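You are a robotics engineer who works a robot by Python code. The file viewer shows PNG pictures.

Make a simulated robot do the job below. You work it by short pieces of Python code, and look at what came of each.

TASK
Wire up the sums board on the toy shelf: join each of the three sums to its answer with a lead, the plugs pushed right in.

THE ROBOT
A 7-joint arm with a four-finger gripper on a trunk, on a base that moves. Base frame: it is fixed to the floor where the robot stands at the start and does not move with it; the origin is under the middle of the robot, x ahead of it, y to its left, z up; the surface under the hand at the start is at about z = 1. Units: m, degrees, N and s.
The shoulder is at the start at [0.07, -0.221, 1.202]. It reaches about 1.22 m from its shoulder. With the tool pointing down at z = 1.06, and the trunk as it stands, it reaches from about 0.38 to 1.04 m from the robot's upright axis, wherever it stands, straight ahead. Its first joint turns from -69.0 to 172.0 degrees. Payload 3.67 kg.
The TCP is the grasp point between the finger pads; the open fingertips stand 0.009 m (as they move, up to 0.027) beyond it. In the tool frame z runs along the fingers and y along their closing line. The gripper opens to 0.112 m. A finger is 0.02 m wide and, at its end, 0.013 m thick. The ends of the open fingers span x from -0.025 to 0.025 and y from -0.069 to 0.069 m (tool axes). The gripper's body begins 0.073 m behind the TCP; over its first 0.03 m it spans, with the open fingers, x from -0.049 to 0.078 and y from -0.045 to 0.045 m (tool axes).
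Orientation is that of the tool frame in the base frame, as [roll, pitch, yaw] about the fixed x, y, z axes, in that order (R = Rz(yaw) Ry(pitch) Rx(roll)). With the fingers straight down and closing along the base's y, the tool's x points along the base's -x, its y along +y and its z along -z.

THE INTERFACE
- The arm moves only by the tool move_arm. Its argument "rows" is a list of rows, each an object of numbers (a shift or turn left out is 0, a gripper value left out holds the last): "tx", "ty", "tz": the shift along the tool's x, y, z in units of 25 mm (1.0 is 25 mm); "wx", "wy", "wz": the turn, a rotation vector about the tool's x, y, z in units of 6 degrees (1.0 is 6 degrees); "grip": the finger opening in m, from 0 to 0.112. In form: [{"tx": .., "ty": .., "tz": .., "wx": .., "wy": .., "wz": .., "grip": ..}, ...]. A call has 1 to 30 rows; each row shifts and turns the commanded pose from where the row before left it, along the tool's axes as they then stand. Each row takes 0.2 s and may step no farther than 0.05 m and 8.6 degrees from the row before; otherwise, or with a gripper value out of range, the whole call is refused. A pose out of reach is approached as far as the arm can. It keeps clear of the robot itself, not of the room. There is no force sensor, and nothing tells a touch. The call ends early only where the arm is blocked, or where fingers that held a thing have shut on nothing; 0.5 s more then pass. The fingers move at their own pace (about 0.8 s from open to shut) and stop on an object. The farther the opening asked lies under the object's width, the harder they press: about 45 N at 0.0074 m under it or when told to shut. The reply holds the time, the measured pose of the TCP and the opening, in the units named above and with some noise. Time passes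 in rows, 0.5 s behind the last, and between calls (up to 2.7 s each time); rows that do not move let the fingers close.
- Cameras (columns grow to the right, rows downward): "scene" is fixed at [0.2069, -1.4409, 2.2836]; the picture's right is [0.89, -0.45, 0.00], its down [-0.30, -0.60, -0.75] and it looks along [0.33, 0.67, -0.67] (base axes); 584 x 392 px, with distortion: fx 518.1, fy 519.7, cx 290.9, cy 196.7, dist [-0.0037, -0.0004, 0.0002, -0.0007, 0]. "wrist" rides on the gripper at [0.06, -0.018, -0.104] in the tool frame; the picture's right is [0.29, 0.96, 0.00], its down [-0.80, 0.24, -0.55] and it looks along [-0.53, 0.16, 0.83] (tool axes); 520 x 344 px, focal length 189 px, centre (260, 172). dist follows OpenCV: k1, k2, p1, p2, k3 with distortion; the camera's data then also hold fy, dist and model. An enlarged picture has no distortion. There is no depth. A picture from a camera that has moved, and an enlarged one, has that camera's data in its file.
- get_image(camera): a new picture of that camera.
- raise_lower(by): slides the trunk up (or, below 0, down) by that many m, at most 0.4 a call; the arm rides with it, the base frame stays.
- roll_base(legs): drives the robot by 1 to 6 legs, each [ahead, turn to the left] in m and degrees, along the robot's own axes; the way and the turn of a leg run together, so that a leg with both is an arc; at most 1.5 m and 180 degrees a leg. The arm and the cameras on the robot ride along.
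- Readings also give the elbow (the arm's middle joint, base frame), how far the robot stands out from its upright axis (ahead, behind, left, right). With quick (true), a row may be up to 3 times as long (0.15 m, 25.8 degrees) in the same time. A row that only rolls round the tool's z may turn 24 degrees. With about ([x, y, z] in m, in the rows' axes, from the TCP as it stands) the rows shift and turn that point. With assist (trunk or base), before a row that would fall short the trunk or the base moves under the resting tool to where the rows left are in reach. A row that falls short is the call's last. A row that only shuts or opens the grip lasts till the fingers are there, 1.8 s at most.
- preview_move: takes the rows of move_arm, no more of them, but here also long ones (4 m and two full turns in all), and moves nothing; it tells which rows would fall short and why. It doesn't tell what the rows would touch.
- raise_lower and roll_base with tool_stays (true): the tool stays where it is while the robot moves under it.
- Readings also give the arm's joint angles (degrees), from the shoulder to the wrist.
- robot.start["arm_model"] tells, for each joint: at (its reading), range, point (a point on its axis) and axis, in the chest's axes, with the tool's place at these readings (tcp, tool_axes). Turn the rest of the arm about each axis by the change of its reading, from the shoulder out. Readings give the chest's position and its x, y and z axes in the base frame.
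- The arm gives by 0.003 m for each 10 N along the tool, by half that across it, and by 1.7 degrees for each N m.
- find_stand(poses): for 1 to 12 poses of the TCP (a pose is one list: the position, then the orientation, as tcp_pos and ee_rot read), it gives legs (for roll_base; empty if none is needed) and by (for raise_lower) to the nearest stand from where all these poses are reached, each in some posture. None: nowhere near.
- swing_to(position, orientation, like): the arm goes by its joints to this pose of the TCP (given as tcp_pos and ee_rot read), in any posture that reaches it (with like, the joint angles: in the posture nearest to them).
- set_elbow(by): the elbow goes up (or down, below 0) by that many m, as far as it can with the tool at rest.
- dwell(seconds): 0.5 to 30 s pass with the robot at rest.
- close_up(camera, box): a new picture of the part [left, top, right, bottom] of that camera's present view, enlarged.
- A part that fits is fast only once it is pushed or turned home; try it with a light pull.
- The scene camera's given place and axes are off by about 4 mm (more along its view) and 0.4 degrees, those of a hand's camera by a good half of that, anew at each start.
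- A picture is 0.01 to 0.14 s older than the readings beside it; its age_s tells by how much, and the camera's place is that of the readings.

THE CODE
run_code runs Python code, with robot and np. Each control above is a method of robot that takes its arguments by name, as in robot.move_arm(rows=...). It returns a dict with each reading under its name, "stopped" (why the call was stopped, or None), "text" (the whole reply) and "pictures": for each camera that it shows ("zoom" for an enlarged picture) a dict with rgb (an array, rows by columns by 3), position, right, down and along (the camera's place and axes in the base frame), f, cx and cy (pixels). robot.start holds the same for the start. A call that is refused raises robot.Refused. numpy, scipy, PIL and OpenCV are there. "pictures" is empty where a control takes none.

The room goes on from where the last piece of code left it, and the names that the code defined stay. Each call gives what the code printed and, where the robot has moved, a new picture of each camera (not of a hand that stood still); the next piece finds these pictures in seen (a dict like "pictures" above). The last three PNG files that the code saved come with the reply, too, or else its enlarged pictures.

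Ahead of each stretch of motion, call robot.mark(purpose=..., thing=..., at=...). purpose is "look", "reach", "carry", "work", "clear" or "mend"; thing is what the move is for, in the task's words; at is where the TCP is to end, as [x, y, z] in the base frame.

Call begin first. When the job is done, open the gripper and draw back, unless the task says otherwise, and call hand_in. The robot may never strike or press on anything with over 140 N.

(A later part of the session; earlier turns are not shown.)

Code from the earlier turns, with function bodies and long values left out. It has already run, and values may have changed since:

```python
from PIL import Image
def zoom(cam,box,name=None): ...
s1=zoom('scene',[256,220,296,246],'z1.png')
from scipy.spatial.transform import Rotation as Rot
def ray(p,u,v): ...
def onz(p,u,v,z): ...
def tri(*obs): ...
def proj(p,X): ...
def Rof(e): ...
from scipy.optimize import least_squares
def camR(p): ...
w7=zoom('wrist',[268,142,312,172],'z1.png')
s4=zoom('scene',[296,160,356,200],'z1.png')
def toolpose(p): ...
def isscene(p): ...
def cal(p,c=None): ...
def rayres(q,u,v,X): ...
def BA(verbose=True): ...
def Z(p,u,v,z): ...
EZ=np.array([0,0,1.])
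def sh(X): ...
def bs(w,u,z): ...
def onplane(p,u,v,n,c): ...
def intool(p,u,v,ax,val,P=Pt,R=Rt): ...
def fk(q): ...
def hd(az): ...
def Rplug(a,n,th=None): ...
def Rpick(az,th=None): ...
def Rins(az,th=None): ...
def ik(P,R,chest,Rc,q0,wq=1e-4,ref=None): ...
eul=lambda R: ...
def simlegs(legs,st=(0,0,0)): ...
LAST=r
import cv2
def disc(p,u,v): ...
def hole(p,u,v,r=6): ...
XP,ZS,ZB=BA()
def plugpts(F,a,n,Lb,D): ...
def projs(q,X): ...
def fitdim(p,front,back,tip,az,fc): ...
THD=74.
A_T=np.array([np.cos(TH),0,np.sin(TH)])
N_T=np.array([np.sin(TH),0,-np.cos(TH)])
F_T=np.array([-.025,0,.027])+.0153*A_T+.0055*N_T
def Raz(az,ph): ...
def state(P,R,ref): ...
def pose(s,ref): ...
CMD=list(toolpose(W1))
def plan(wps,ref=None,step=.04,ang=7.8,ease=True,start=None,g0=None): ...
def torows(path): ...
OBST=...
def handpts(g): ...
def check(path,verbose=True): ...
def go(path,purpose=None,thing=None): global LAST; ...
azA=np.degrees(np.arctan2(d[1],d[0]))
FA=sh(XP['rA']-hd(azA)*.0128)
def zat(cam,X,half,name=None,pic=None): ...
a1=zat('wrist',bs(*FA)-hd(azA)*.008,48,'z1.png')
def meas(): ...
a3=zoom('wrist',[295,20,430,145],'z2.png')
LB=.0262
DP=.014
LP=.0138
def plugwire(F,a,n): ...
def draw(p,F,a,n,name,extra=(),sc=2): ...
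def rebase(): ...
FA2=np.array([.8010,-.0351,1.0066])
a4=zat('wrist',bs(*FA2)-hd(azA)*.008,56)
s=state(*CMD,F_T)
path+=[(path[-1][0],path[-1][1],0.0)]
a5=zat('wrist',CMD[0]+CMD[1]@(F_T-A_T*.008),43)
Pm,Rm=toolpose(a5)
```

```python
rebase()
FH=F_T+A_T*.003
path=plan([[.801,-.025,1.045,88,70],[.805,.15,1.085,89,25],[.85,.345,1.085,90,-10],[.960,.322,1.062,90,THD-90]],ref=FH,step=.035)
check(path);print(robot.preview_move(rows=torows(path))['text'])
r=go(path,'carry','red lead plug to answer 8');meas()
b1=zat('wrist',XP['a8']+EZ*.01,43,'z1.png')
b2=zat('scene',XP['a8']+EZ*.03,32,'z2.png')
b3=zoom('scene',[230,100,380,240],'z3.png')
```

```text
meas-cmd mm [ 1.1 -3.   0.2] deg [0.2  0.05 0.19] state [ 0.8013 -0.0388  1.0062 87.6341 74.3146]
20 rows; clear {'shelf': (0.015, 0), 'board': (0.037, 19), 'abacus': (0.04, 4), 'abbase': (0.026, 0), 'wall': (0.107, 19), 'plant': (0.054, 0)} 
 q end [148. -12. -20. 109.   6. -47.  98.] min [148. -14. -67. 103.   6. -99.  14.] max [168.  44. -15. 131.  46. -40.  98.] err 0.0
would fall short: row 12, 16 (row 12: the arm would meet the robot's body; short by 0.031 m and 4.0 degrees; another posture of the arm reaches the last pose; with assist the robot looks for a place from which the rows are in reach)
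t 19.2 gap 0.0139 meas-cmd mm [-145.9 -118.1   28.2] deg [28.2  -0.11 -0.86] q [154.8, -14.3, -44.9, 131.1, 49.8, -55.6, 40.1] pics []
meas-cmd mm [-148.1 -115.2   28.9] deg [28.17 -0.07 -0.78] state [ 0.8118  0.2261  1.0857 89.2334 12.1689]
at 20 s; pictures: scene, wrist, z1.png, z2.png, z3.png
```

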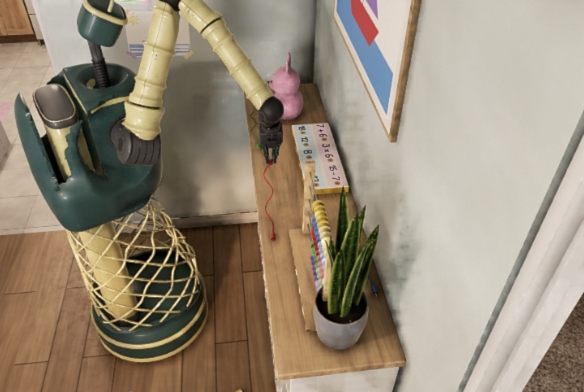

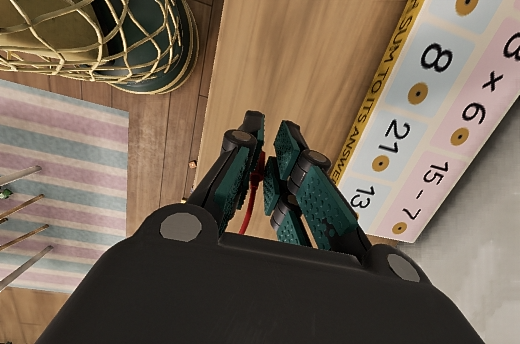

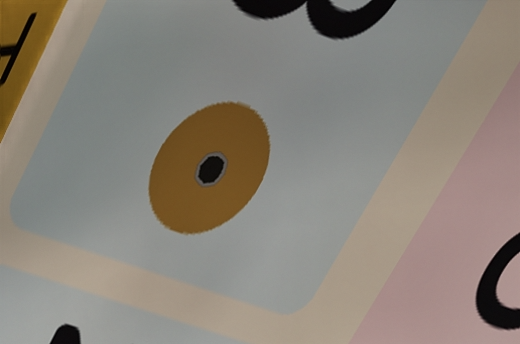

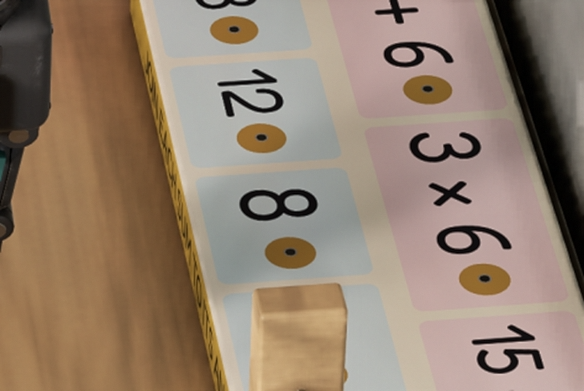

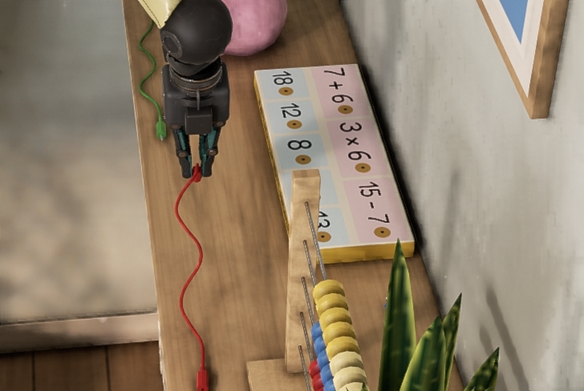

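```python
print(LAST['text'],LAST['stopped']);rebase()
for az in(90,120,150):
    path=plan([[.87,.34,1.085,(90+az)/2+5*(az>90),-8],[.960,.322,1.062,az,THD-90]],ref=FH,step=.03)
    check(path);print(az,robot.preview_move(rows=torows(path))['text'])
c1=zat('scene',CMD[0]+CMD[1]@FH,20);draw(c1,CMD[0]+CMD[1]@FH,CMD[1]@A_T,CMD[1]@N_T,'z1.png',extra=[CMD[0]+CMD[1]@[-.025,y,.027] for y in(-.007,.007)])
c2=zat('wrist',CMD[0]+CMD[1]@(F_T-A_T*.008),43);draw(c2,CMD[0]+CMD[1]@FH,CMD[1]@A_T,CMD[1]@N_T,'z2.png')
c3=zoom('wrist',[340,0,520,250],'z3.png')
```

```text
clock: 19.2
tcp_pos: [0.8439, -0.0584, 1.1276]
ee_rot: [-179.9, -12.2, 69.4]
finger_gap: 0.0139
joint angles: [154.8, -14.3, -44.9, 131.1, 49.8, -55.6, 40.1]
elbow: [0.6434, 0.2208, 1.6526]
out of reach, approached as far as the arm can: row 12 (row 12: the arm would meet the robot's body; short by 0.031 m and 4.0 degrees)
joints allow a turn about the tool's z of: [0.0, -240.0]
trunk travel left (down, up): [-0.65, 0.19]
robot x, y, heading: [0.3227, 0.3136, 4.8]
stands out: [0.529, 0.28, 0.3, 0.52]
chest position: [0.3246, 0.3105, 1.2026]
chest axes: [[0.9966, 0.0828, -0.0001], [-0.0828, 0.9966, 0.0022], [0.0003, -0.0022, 1.0]] None
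meas-cmd mm [-148.2 -115.5   29.4] deg [28.14 -0.11 -0.83] state [ 0.8116  0.2258  1.0862 89.1714 12.1437]
11 rows; clear {'shelf': (0.07, 10), 'board': (0.037, 10), 'wall': (0.107, 10)} 
 q end [143. -22. -30. 109.  24. -50.  83.] min [143. -23. -43. 109.  24. -55.  42.] max [157. -16. -26. 131.  49. -49.  83.] err 0.0
90 would fall short: row 6 (row 6: the arm would meet the robot's body; short by 0.009 m and 1.0 degrees; another posture of the arm reaches the last pose; with assist the robot looks for a place from which the rows are in reach)
11 rows; clear {'shelf': (0.07, 10), 'board': (0.037, 10)} 
 q end [148. -21. -27. 116.  25. -38.  52.] min [148. -23. -44. 116.  25. -55.  41.] max [157. -16. -24. 131.  50. -38.  56.] err 0.0
120 every row is in reach
12 rows; clear {'shelf': (0.07, 11), 'board': (0.037, 11)} 
 q end [153. -15. -23. 121.  26. -28.  20.] min [153. -23. -43. 121.  26. -55.  20.] max [158. -15. -23. 131.  49. -28.  44.] err 0.0
150 every row is in reach
at 20 s; pictures: scene, wrist, z1.png, z2.png, z3.png
```

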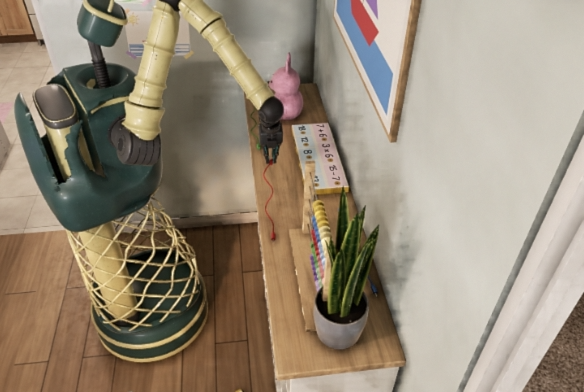

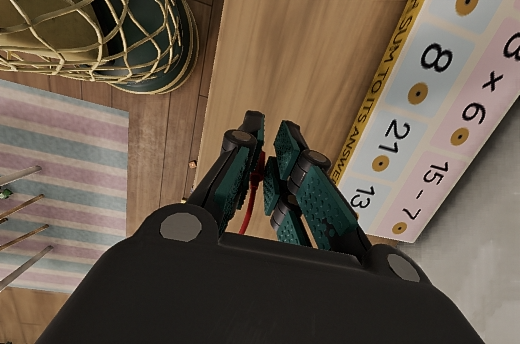

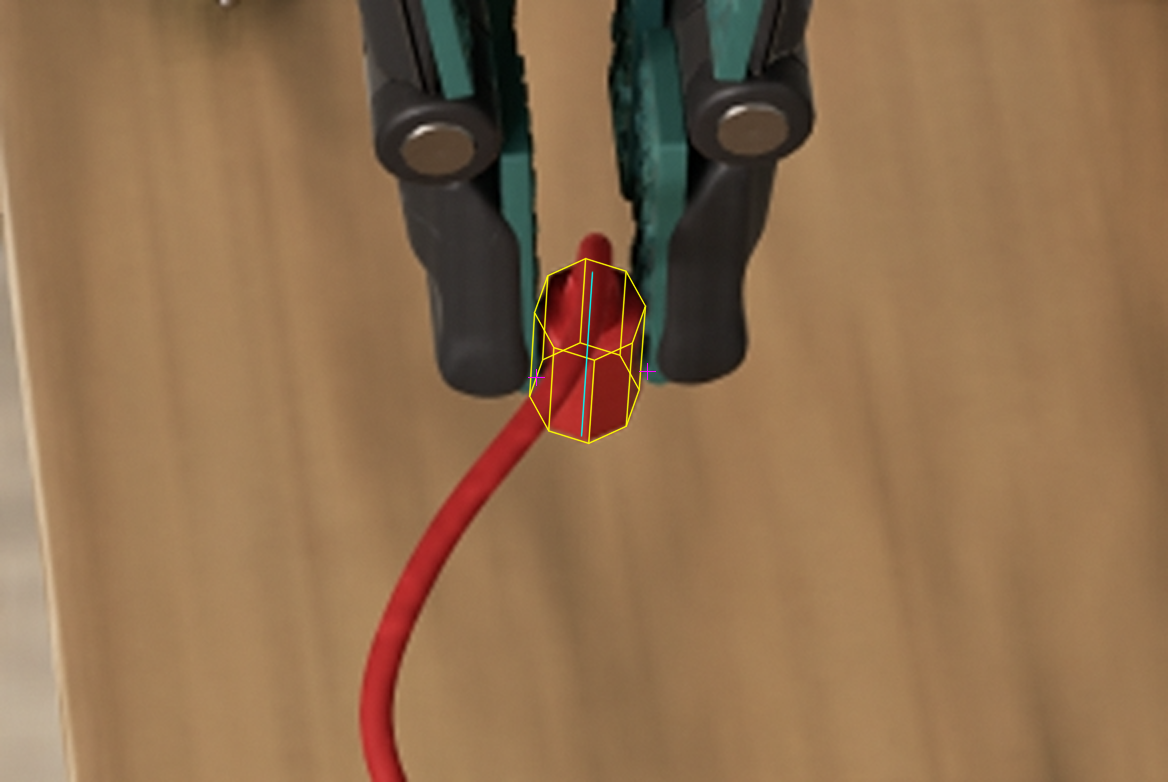

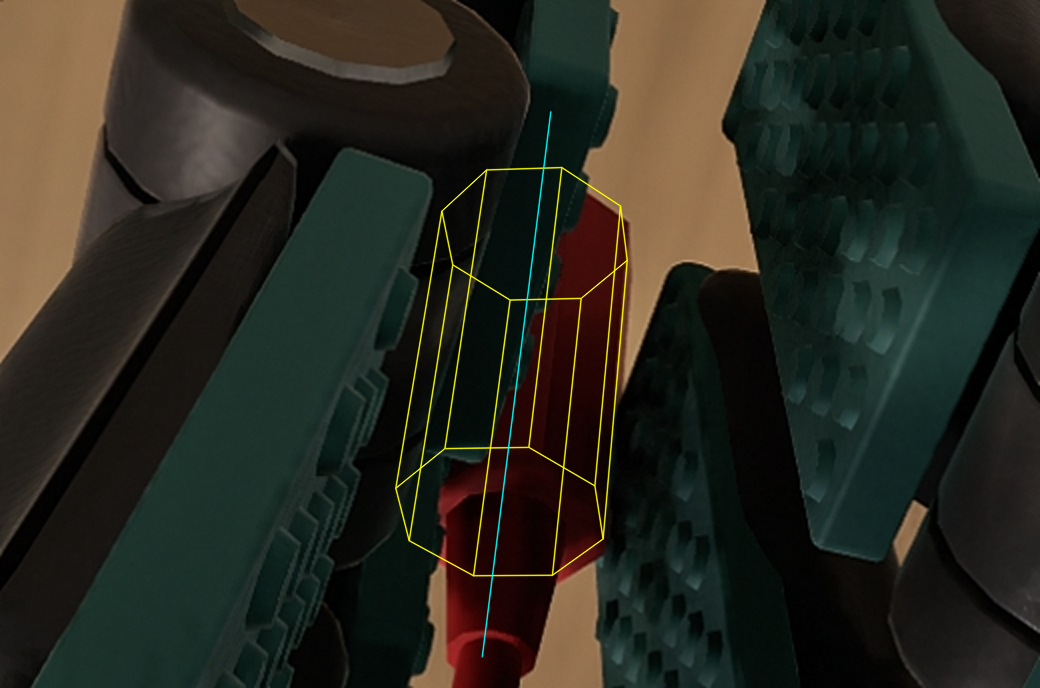

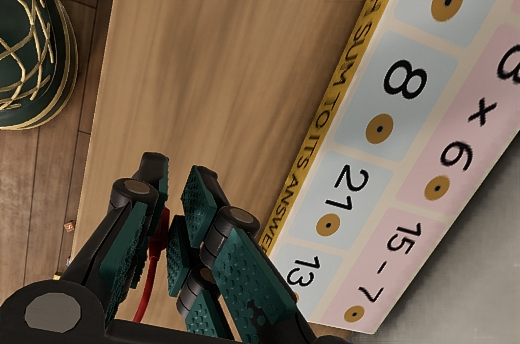

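```python
def ok(path):
    check(path);t=robot.preview_move(rows=torows(path[:30]))['text'];print(t);return t.startswith('every row')
az=135;T=sh(XP['a8']-hd(az-90)*.011)
path=plan([[.87,.33,1.085,116,-8],[T[0],T[1],1.060,az,THD-90]],ref=FH,step=.03)
if ok(path):
    r=go(path,'carry','red lead plug to answer 8');Pm,Rm=meas()
    b1=zat('wrist',XP['a8']+EZ*.02,43);draw(b1,Pm+Rm@FH,Rm@A_T,Rm@N_T,'z1.png',extra=[XP['a8']])
    b2=zat('scene',XP['a8']+EZ*.025,20);draw(b2,Pm+Rm@FH,Rm@A_T,Rm@N_T,'z2.png',extra=[XP['a8']])
    b3=zoom('scene',[230,100,380,240],'z3.png')
```

```text
11 rows; clear {'shelf': (0.068, 10), 'board': (0.035, 10)} 
 q end [150. -18. -25. 118.  26. -33.  35.] min [150. -23. -44. 118.  26. -55.  35.] max [157. -16. -25. 131.  49. -33.  49.] err 0.0
every row is in reach
t 23.5 gap 0.0139 meas-cmd mm [ 2.3 -5.3 -1.5] deg [-0.14  0.14 -0.03] q [152.7, -10.5, -19.8, 118.0, 8.6, -30.3, 50.2] pics []
meas-cmd mm [ 1.5 -3.8 -2.9] deg [-0.11  0.13  0.01] state [  0.9653   0.3096   1.0601 135.0109 -15.9857]
at 24 s; pictures: scene, wrist, z1.png, z2.png, z3.png
```

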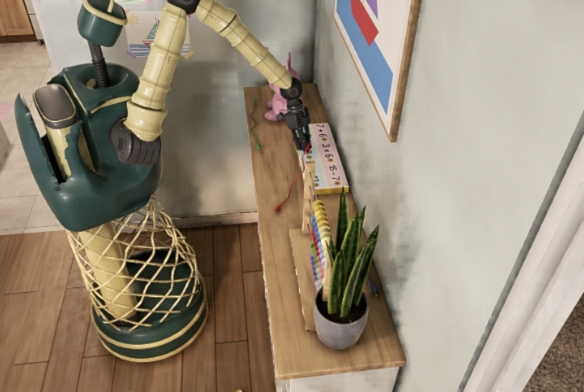

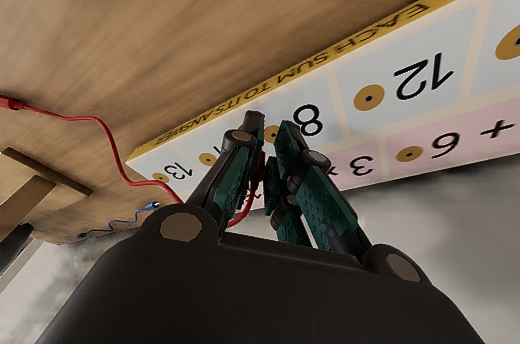

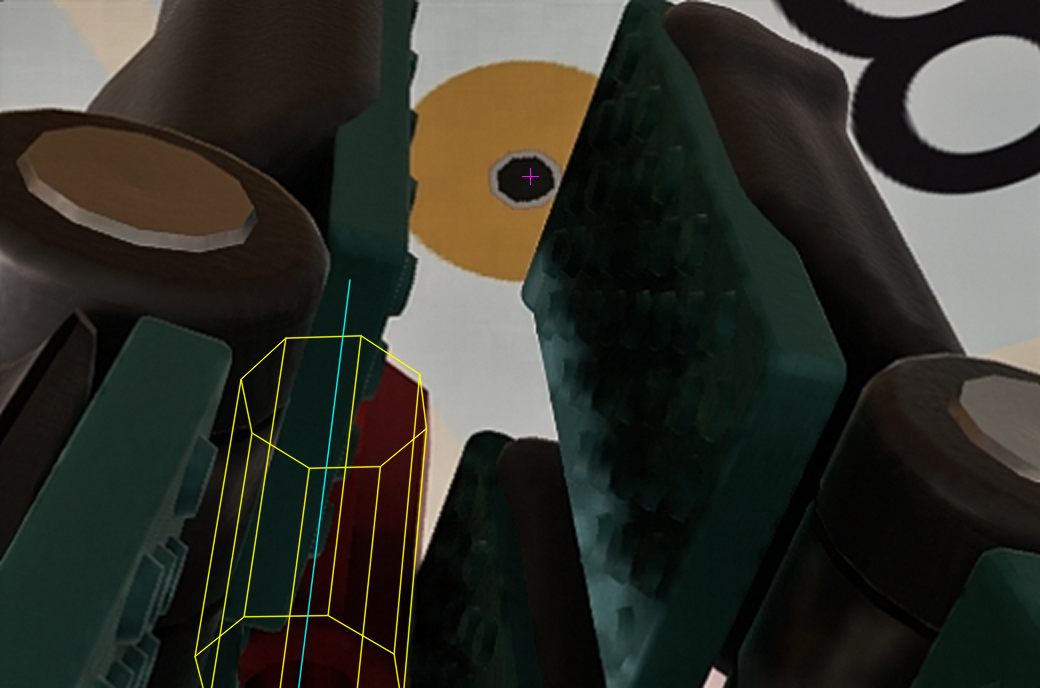

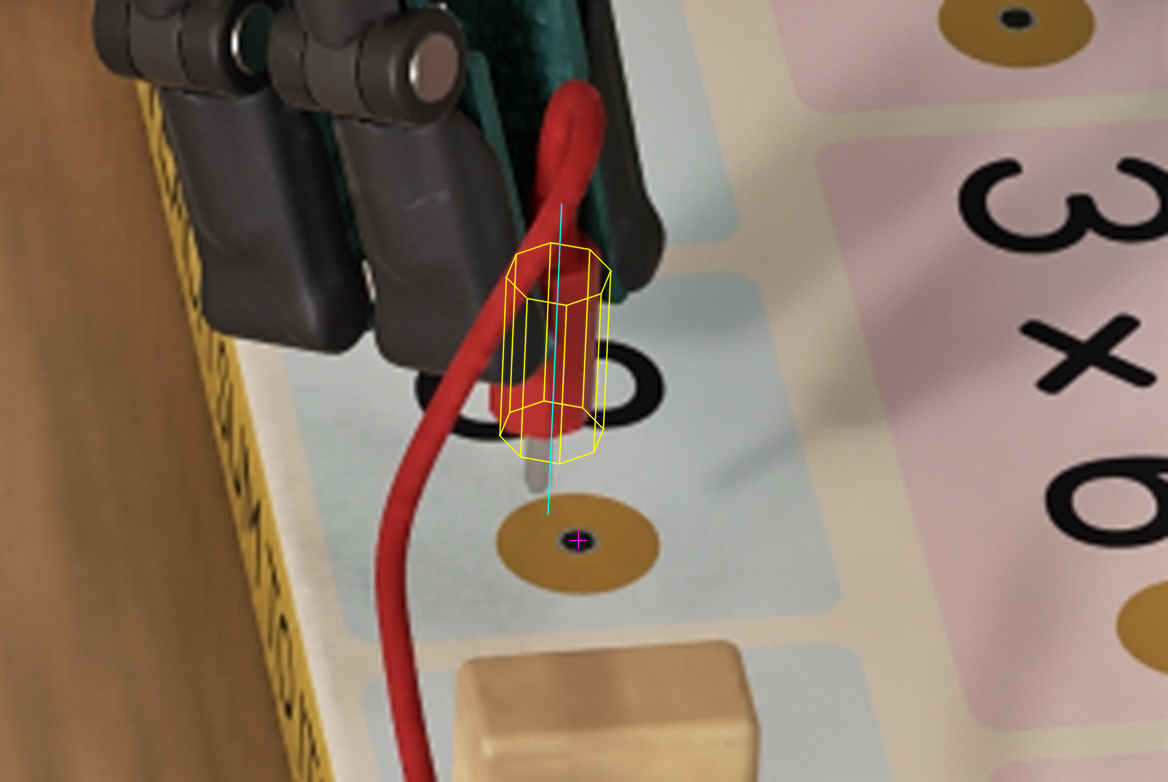

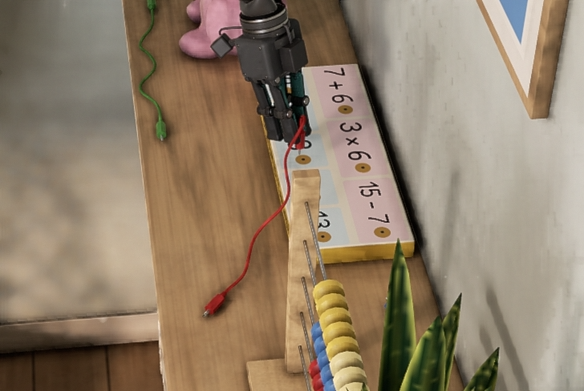

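```python
XP['s157']=Z(s4,401,224.4,ZB)
SN=['a13','a21','a8','a12','a18','s157','s36','s76']
def findhole(p,X):
    q=cal(p);u,v=projs(q,X)[0];im=p['rgb'].astype(float);H,Wd=im.shape[:2]
    J=(projs(q,[X+[.001,0,0],X+[0,.001,0]])-[u,v]).T   # px per mm on the board
    sc=8;n=18*sc
    M=np.c_[J/sc,np.array([u,v])-J/sc@[n,n]]
    o=cv2.warpAffine(im,M,(2*n+1,2*n+1),flags=cv2.INTER_LINEAR|cv2.WARP_INVERSE_MAP)
    s=o.sum(2)+15;org=((o[...,0]-o[...,2])/s>.17)&((o[...,1]-o[...,2])/s>.08)
    Y,Xg=np.mgrid[-n:n+1,-n:n+1]/sc
    if org.sum()<500: return None
    lev=np.median(o[...,0][org]);dark=(o[...,0]<.6*lev).astype(np.uint8)
    k,lab,st,cen=cv2.connectedComponentsWithStats(dark)
    for i in range(1,k):
        ar=st[i,4]/sc**2;c=(cen[i]-n)/sc;rr=np.hypot(Xg-c[0],Y-c[1])
        if 8<ar<32 and np.hypot(*c)<10 and org[(rr>4)&(rr<7)].mean()>.6 and max(st[i,2:4])/sc<7:
            return np.array([u,v])+J@c
def locate(verbose=True):
    base=robot.get_image(camera='wrist')['pictures']['wrist'];Pm,Rm=toolpose(base);obs=[]
    for k in SN:
        q=cal(base);u,v=proj(q,XP[k])
        if (XP[k]-q['position'])@q['along']>0 and 6<u<514 and 6<v<338:
            p=zat('wrist',XP[k],43,pic=base);h=findhole(p,XP[k])
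            if h is not None: obs.append((k,p,h))
    def f(x):
        r=[x[:3]/.002,x[3:]/.002];D=Rot.from_rotvec(x[3:])
        for k,p,h in obs:
            o,d=ray(cal(p),*h);o=Pm+x[:3]+D.apply(o-Pm);d=D.apply(d);e=XP[k]-o;r.append((e-d*(e@d))/.0003)
        return np.concatenate(r)
    s=least_squares(f,np.zeros(6),x_scale=.001);x=s.x
    if verbose: print('seen',[o[0] for o in obs],'true-read mm',(sh(x[:3])*1000).round(1),np.degrees(sh(x[3:])).round(2),'res',np.linalg.norm(s.fun[6:].reshape(-1,3),axis=1).round(1)*.3,'read-cmd',(sh(Pm-CMD[0])*1000).round(1),'true-cmd',(sh(Pm+x[:3]-CMD[0])*1000).round(1))
    LOG.append((Pm,Rm,obs))
    return Pm+x[:3],Rot.from_rotvec(x[3:]).as_matrix()@Rm
LOG=[]
Pt,Rt=locate()
def half(u,v): return (u+.5)/2-.5,(v+.5)/2-.5
def toolray(p,u,v):
    P,R=toolpose(p);o,d=ray(cal(p),u,v);return R.T@(o-P),R.T@d
def plugfit(Pt,Rt,wobs,sobs,F0):
    # features: (along from front, n, b)
    def ax(x):
        D=Rot.from_rotvec(np.array([0,1,0])*x[3]+N_T*x[4]);a=D.apply(A_T);n=D.apply(N_T);return F0+A_T*x[0]+N_T*x[1]+np.array([0,x[2],0]),a,n
    def f(x):
        F,a,n=ax(x);b=np.cross(a,n);r=[x/[.003,.002,.0005,.04,.01]]
        for p,(u,v),ft in wobs:
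            o,d=toolray(p,u,v);e=F+a*ft[0]+n*ft[1]+b*ft[2]-o;r.append((e-d*(e@d))/.0003)
        for p,(u,v),ft in sobs:
            o,d=ray(cal(p),u,v);e=Pt+Rt@(F+a*ft[0]+n*ft[1]+b*ft[2])-o;r.append((e-d*(e@d))/.0005)
        return np.concatenate(r)
    s=least_squares(f,np.zeros(5),x_scale=[.001,.001,.001,.01,.01]);print('plug in hand: d(a,n,y) mm',(s.x[:3]*1000).round(1),'pitch,yaw',np.degrees(s.x[3:]).round(1),'res',np.linalg.norm(s.fun[5:].reshape(-1,3),axis=1).round(1))
    return ax(s.x)
V45=(0,.00495,.00495)
Fh,ah,nh=plugfit(Pt,Rt,[(b1,half(428,389),V45),(c2,half(492,662),(-.0378,0,0))],[(b2,half(536,488),(.0135,0,0)),(b2,half(549,437),(0,-.00495,-.00495))],F_T)
print('tip - socket mm',sh(Pt+Rt@(Fh+ah*LP)-XP['a8'])*1000)
```

```text
seen ['a13', 'a21', 'a8', 'a12', 's76'] true-read mm [-1.4  1.1  1.9] [ 0.01 -0.01 -0.03] res [0.06 0.03 0.06 0.03 0.06] read-cmd [ 1.5 -3.8 -2.9] true-cmd [ 0.  -2.6 -1. ]
plug in hand: d(a,n,y) mm [1.6 0.3 0.4] pitch,yaw [-1.7 -0. ] res [1.3 0.6 0.9 0.3]
tip - socket mm [ -7.4936 -10.2639  17.0056]
at 24 s; pictures: 102_zoom.png, 103_zoom.png, 104_zoom.png
```

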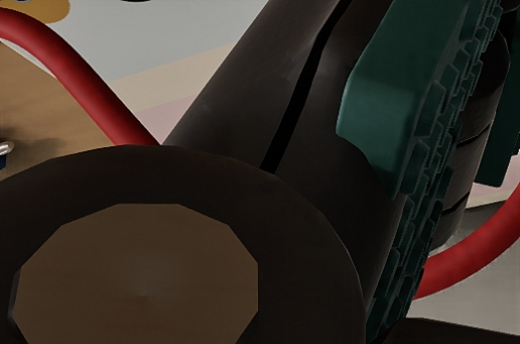

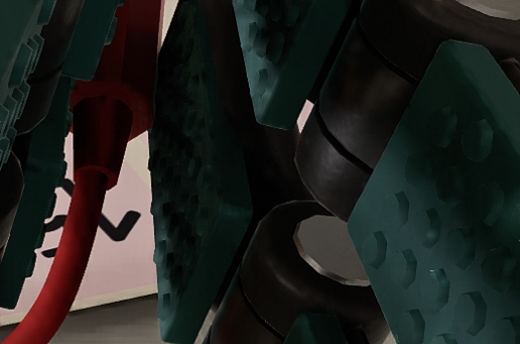

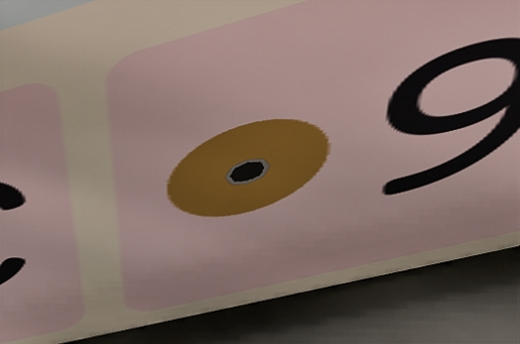

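```python
CMD[0],CMD[1]=Pt,Rt
TIP=Fh+ah*LP
T=sh(XP['a8'])
path=plan([[T[0],T[1],T[2]+.003,135,-15]],ref=TIP,step=.012)
r=go(path,'carry','red lead plug to answer 8')
def status(k,show=True):
    Pt,Rt=locate();print('tip - socket mm',(sh(Pt+Rt@TIP-XP[k])*1000).round(1),'axis',sh(Rt@ah).round(3),'cmd tip',(sh(CMD[0]+CMD[1]@TIP-XP[k])*1000).round(1))
    pw=zat('wrist',Pt+Rt@(Fh-ah*.004),43);Pm,Rm=toolpose(pw);draw(pw,Pm+Rm@Fh,Rm@ah,Rm@nh,'z1.png',extra=[Pm+Rm@Rt.T@(XP[k]-Pt)])
    ps=zat('scene',XP[k]+EZ*.02,16,'z3.png');draw(ps,Pt+Rt@Fh,Rt@ah,Rt@nh,'z2.png',extra=[XP[k]])
    return Pt,Rt,pw,ps
Pt,Rt,pw,ps=status('a8')
```

```text
t 24.7 gap 0.0139 meas-cmd mm [ 3.2 -3.  -1.7] deg [-0.49  0.06 -0.18] q [150.9, -10.1, -19.2, 116.8, 9.2, -30.1, 50.6] pics []
seen ['a13', 'a21', 'a12', 's76'] true-read mm [-1.2  1.7  0.6] [ 0.01 -0.    0.01] res [0.   0.   0.03 0.06] read-cmd [ 1.3 -2.1 -1.3] true-cmd [ 0.  -0.4 -0.7]
tip - socket mm [-0.  -0.7  2.4] axis [ 0.009 -0.014 -1.   ] cmd tip [-0.  0.  3.]
at 25 s; pictures: scene, wrist, z1.png, z3.png, z2.png
```

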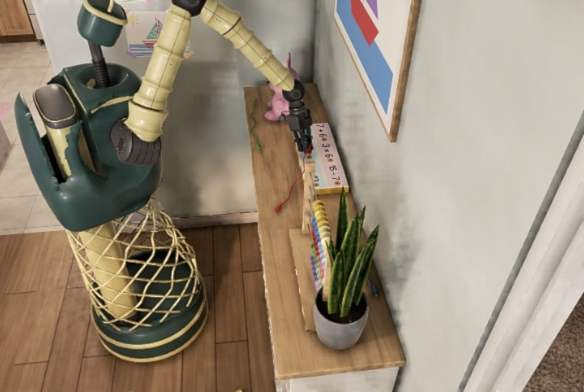

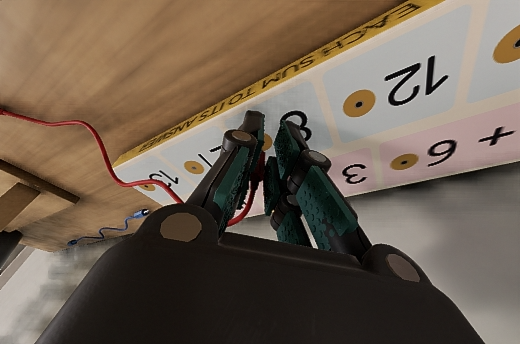

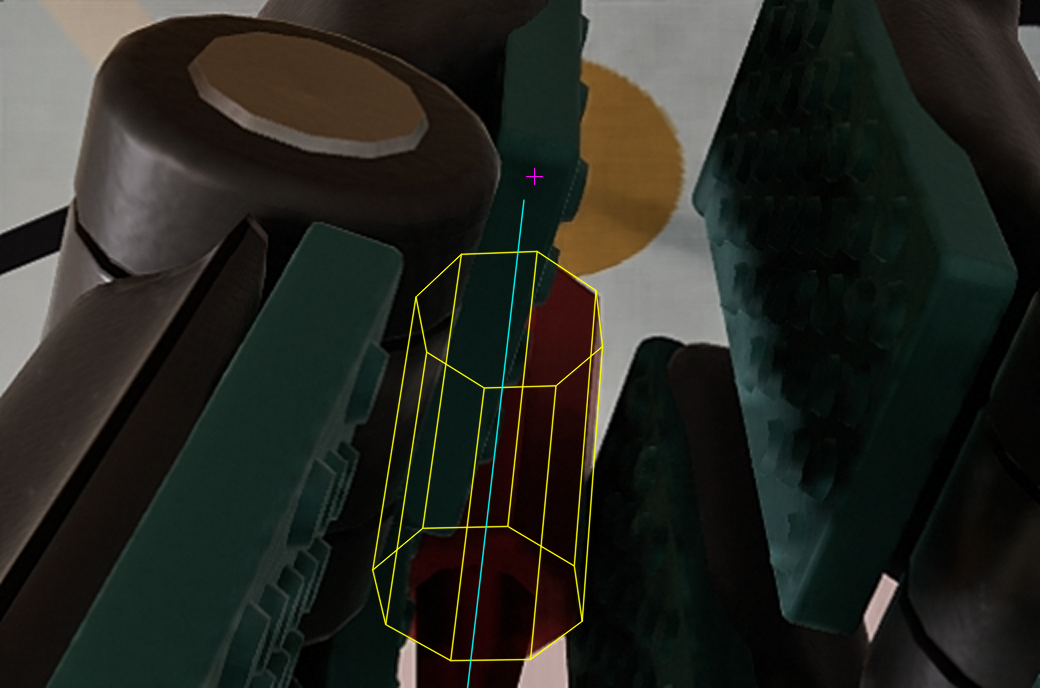

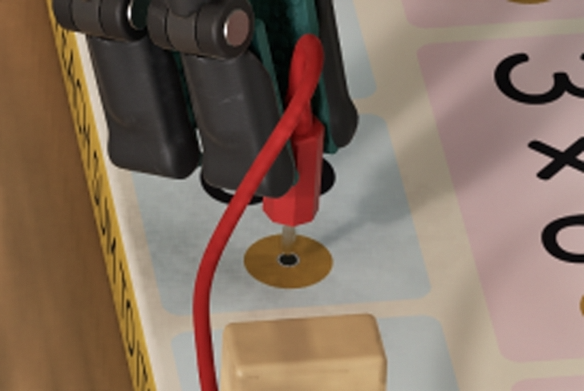

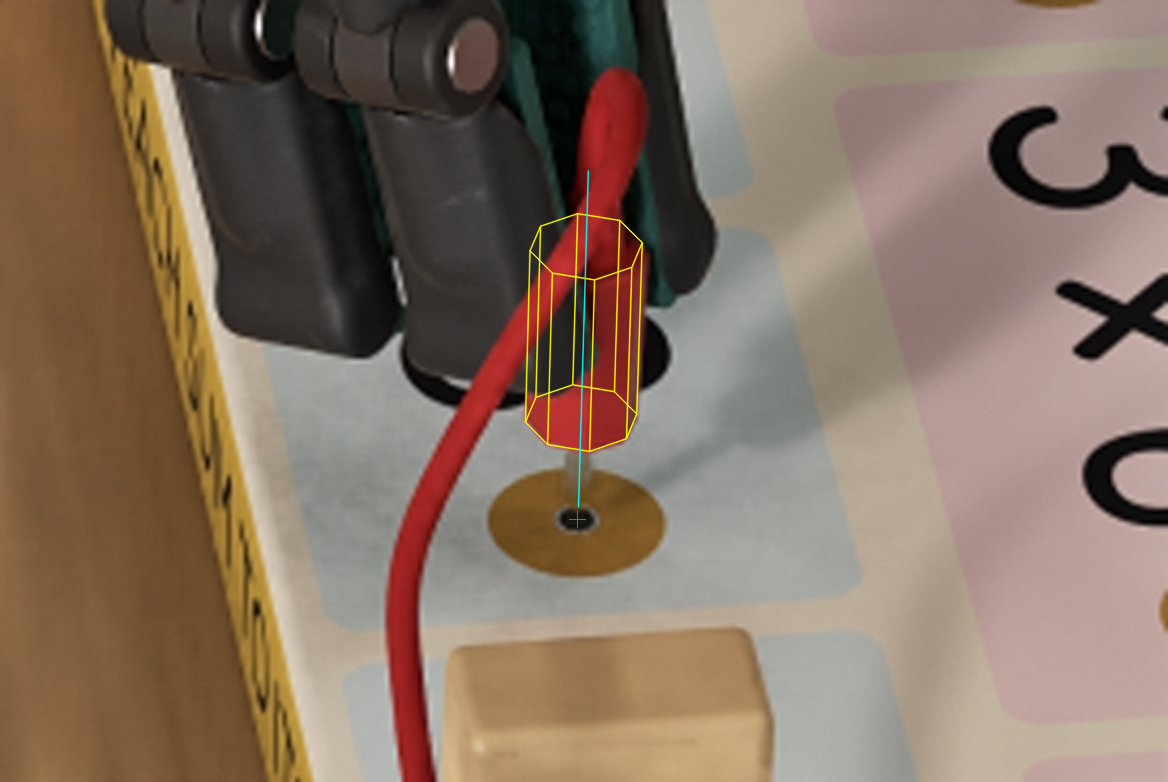

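```python
path=plan([[T[0],T[1]+.0005,T[2]-.001,135,-15.7],[T[0],T[1]+.0005,T[2]-.0135,135,-15.7]],ref=TIP,step=.004,ease=False)
r=go(path,'work','red lead plug into answer 8')
Pt,Rt,pw,ps=status('a8')
```

```text
t 26.1 gap 0.0139 meas-cmd mm [ 2.4 -1.3  1.5] deg [-0.15 -0.56 -0.19] q [149.8, -10.4, -19.0, 117.4, 9.6, -27.7, 51.0] pics []
seen ['a13', 'a21', 'a12', 's76'] true-read mm [-2.   1.6  1.3] [ 0.08 -0.02 -0.04] res [0.12 0.09 0.03 0.15] read-cmd [ 1.6 -1.9  2.5] true-cmd [-0.4 -0.3  3.9]
tip - socket mm [ 0.1  0.1 -9.5] axis [ 0.027 -0.018 -0.999] cmd tip [  0.    0.5 -13.5]
at 26 s; pictures: scene, wrist, z1.png, z3.png, z2.png
```

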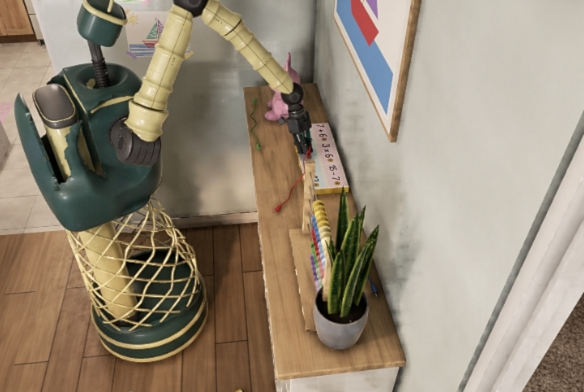

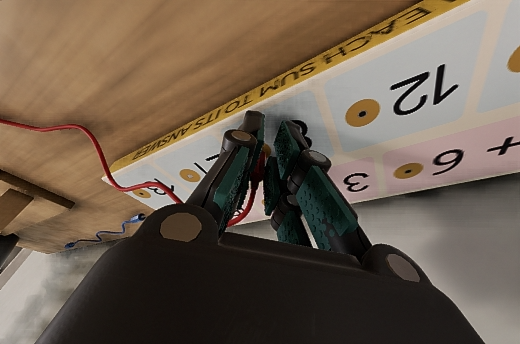

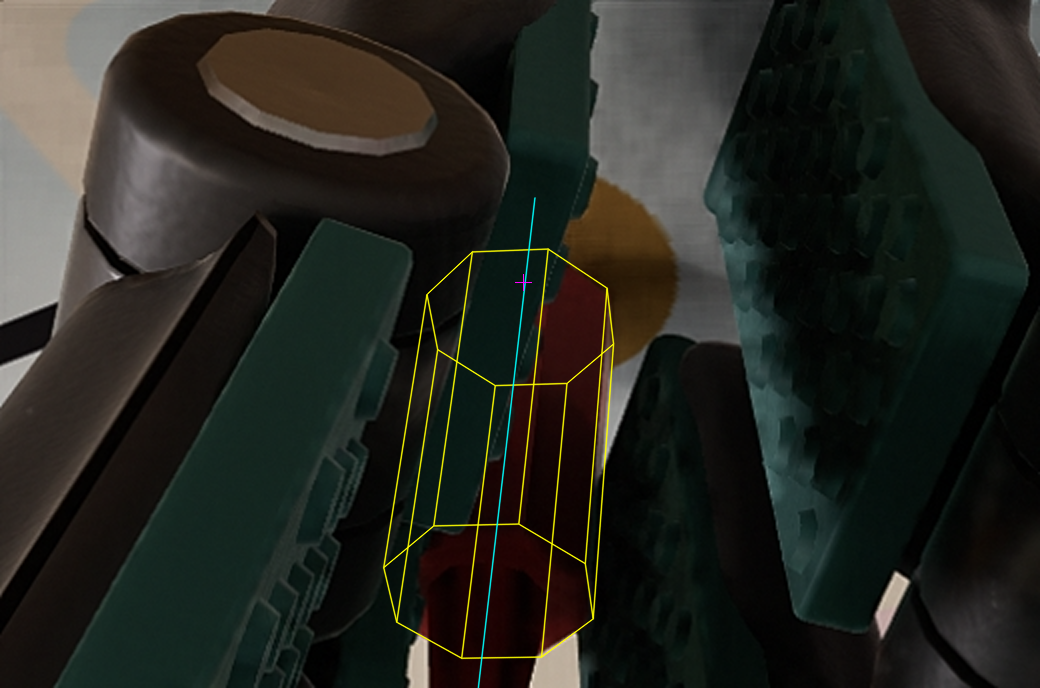

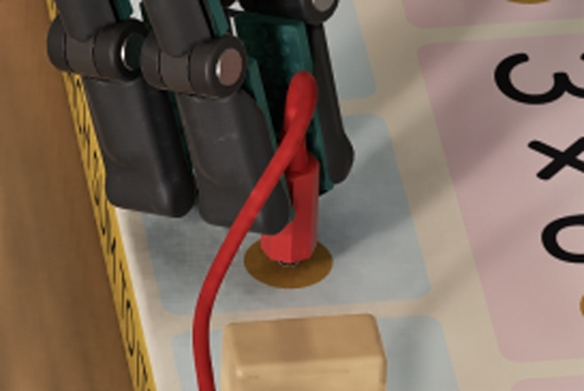

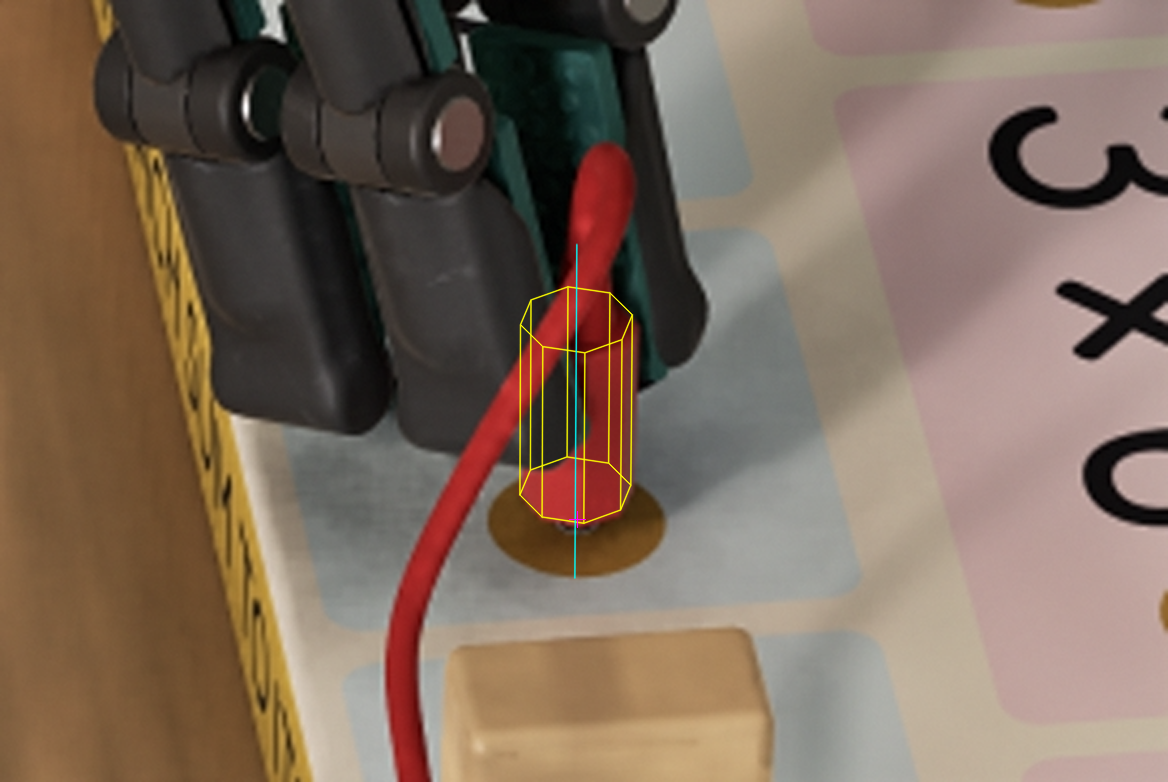

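```python
path=plan([[T[0]+.0003,T[1]+.0002,T[2]-.0215,135,-15.7]],ref=TIP,step=.003,ease=False)
r=go(path,'work','red lead plug into answer 8')
Pt,Rt,pw,ps=status('a8')
```

```text
t 26.8 gap 0.0139 meas-cmd mm [ 1.8 -1.9  5.4] deg [-0.44 -0.98 -0.16] q [149.3, -10.8, -19.1, 117.7, 9.7, -26.7, 51.2] pics []
seen ['a13', 'a21', 'a12', 's76'] true-read mm [-0.1  1.4  0.2] [ 0.11 -0.02 -0.04] res [0.18 0.09 0.09 0.12] read-cmd [-0.6 -1.2  6.4] true-cmd [-0.7  0.2  6.6]
tip - socket mm [  0.4  -0.  -14.4] axis [ 0.035 -0.024 -0.999] cmd tip [  0.3   0.2 -21.5]
at 27 s; pictures: scene, wrist, z1.png, z3.png, z2.png
```

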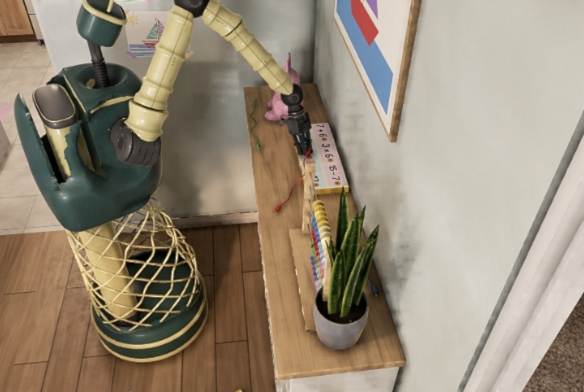

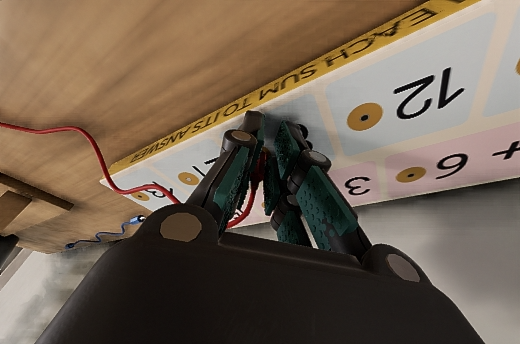

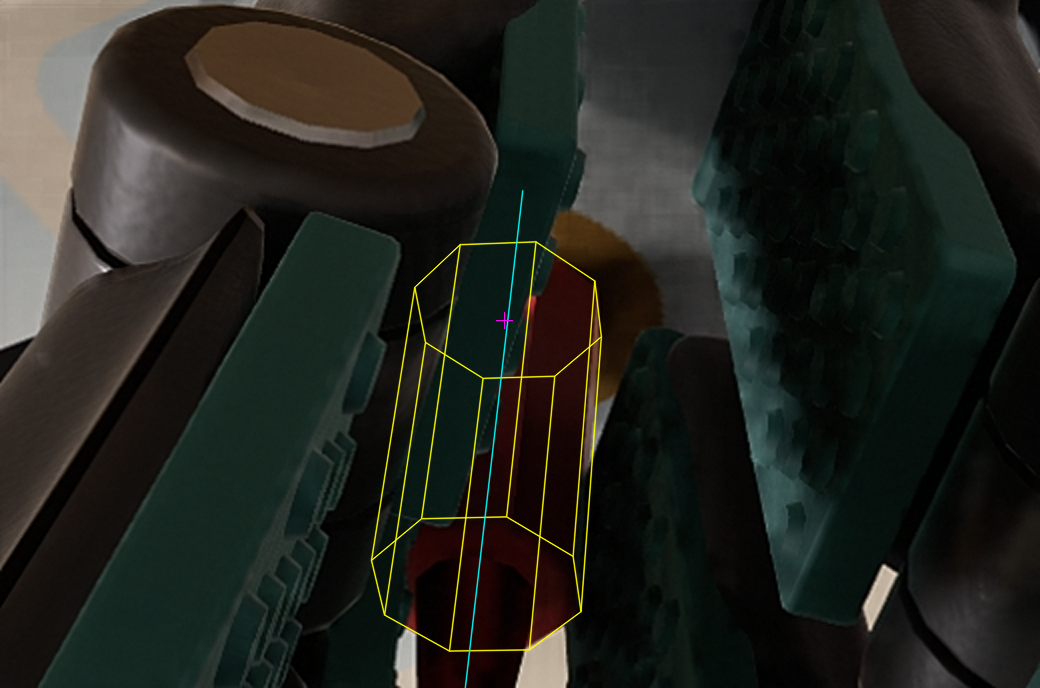

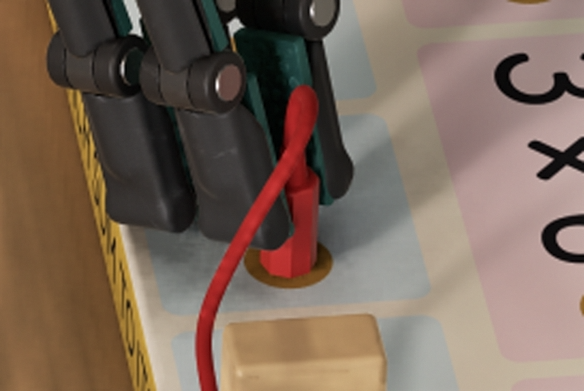

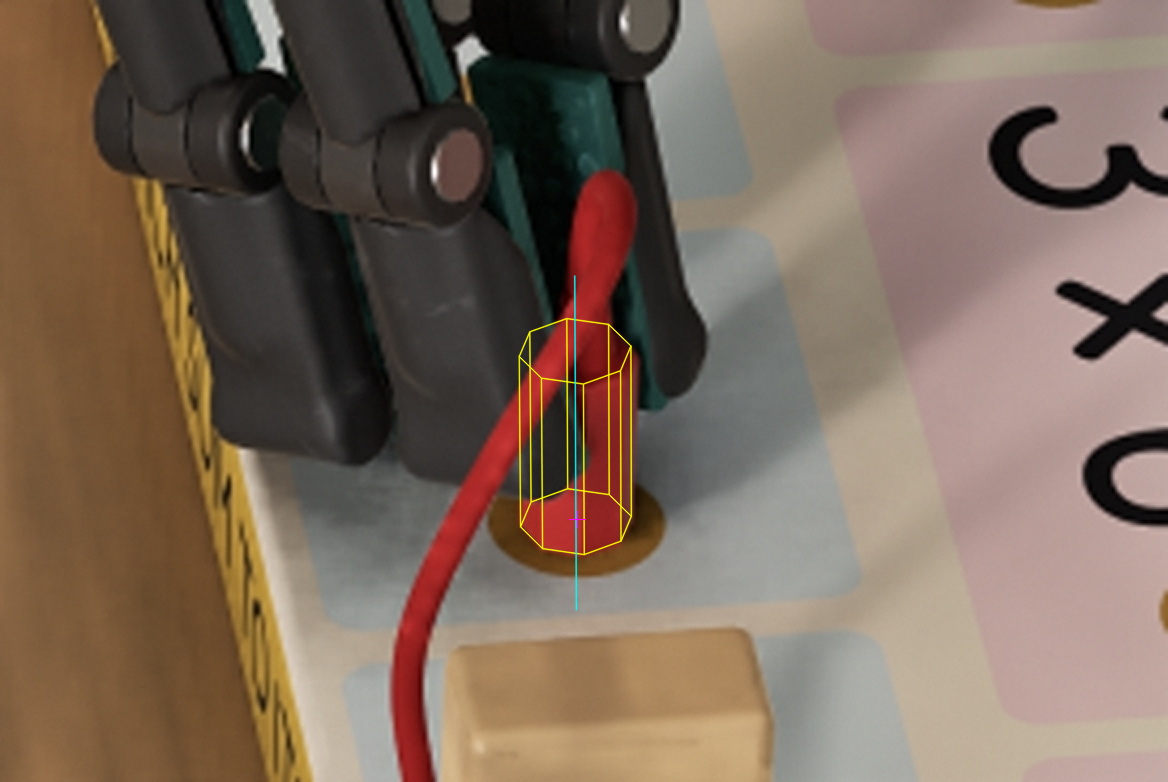

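```python
path=plan([[T[0],T[1]+.0003,T[2]-.0125,135,-15.7]],ref=TIP,step=.004,ease=False)
r=go(path,'work','red lead plug in answer 8, light pull')
Pt,Rt,pw,ps=status('a8')
e1=zoom('scene',[260,192,300,220],'z1.png')
e2=zoom('scene',[255,135,365,225],'z3.png')
```

```text
t 27.6 gap 0.0139 meas-cmd mm [ 2.4 -2.2 -3.2] deg [-0.22 -0.35 -0.25] q [149.6, -10.4, -19.0, 117.5, 9.7, -27.4, 51.0] pics []
seen ['a13', 'a21', 'a12', 's76'] true-read mm [-1.2  1.5  0.9] [ 0.07 -0.03 -0.02] res [0.06 0.03 0.09 0.18] read-cmd [ 1.1 -1.7 -2.8] true-cmd [-0.1 -0.2 -1.8]
tip - socket mm [  0.2  -0.1 -14.2] axis [ 0.025 -0.02  -0.999] cmd tip [  0.    0.3 -12.5]
at 28 s; pictures: scene, wrist, z2.png, z1.png, z3.png
```

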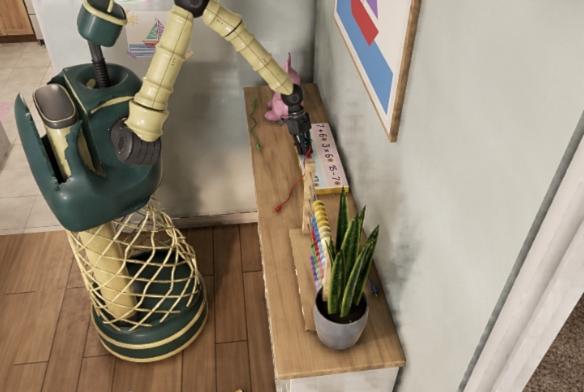

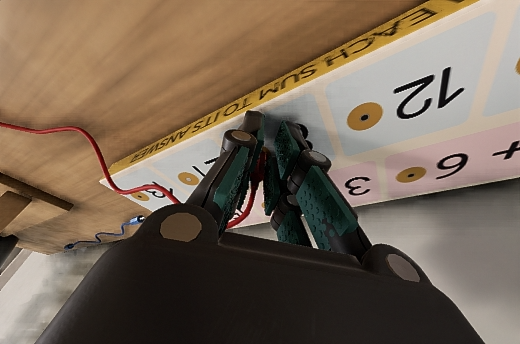

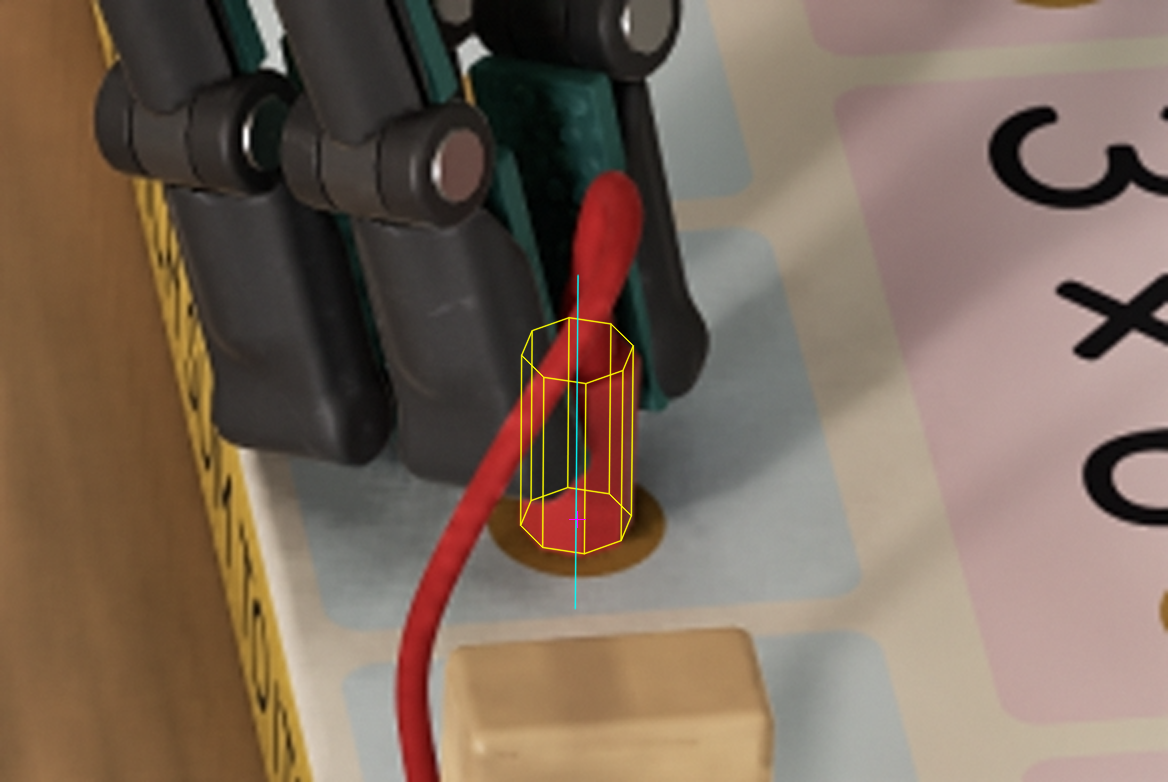

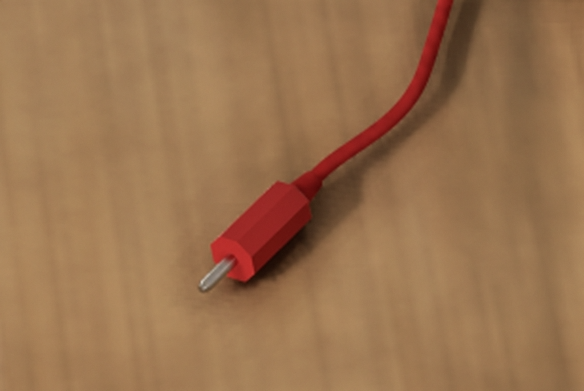

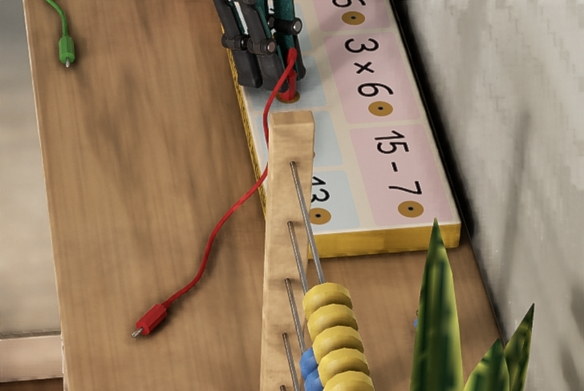

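```python
ZP=1.0055
def azof(d): d=sh(d);return np.degrees(np.arctan2(d[1],d[0]))%360
tip=Z(e1,201,289,ZP);fr=Z(e1,233,260,ZP);sr=Z(e1,316,180,ZP);print(sh(tip),sh(fr),sh(sr),azof(tip-sr),np.linalg.norm(tip-sr))
print([sh(Z(e2,u,v,1.001)).round(3) for u,v in[(190,287),(203,270),(210,243),(228,215),(250,197),(265,175)]])
OBST['pa8']=([.964,.313,1],[.98,.329,1.075])
FB=sh(fr);azB=azof(tip-sr);azg=248
G=sh(fr-hd(azB)*.020+hd(azg)*.020)
s=state(*CMD,F_T)
rel=[(CMD[0],CMD[1],.028)]
path=rel+plan([[s[0]-.002,s[1]+.002,s[2]+.055,137,-15],[.89,.21,1.11,200,25,.034],[G[0],G[1],ZP+.03,azg,THD,.04]],g0=.028)
ok(path)
```

```text
[0.8022 0.0459 1.0055] [0.8114 0.0557 1.0055] [0.8358 0.0831 1.0055] 227.90381923212766 0.050107280834701944
[array([0.857, 0.106, 1.001]), array([0.87 , 0.126, 1.001]), array([0.881, 0.16 , 1.001]), array([0.901, 0.195, 1.001]), array([0.923, 0.217, 1.001]), array([0.941, 0.246, 1.001])]
23 rows; clear {'shelf': (0.033, 22), 'board': (0.004, 0), 'abacus': (0.102, 22), 'abbase': (0.102, 22), 'wall': (0.079, 14), 'frame': (0.092, 12), 'pa8': (0.003, 1)} 
 q end [139.   8. -18. 120. -56. -78. -19.] min [139. -11. -19. 108. -56. -82. -23.] max [162.  18. -15. 120.  10. -28.  51.] err 0.0
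every row is in reach
at 28 s; pictures: scene, wrist
```

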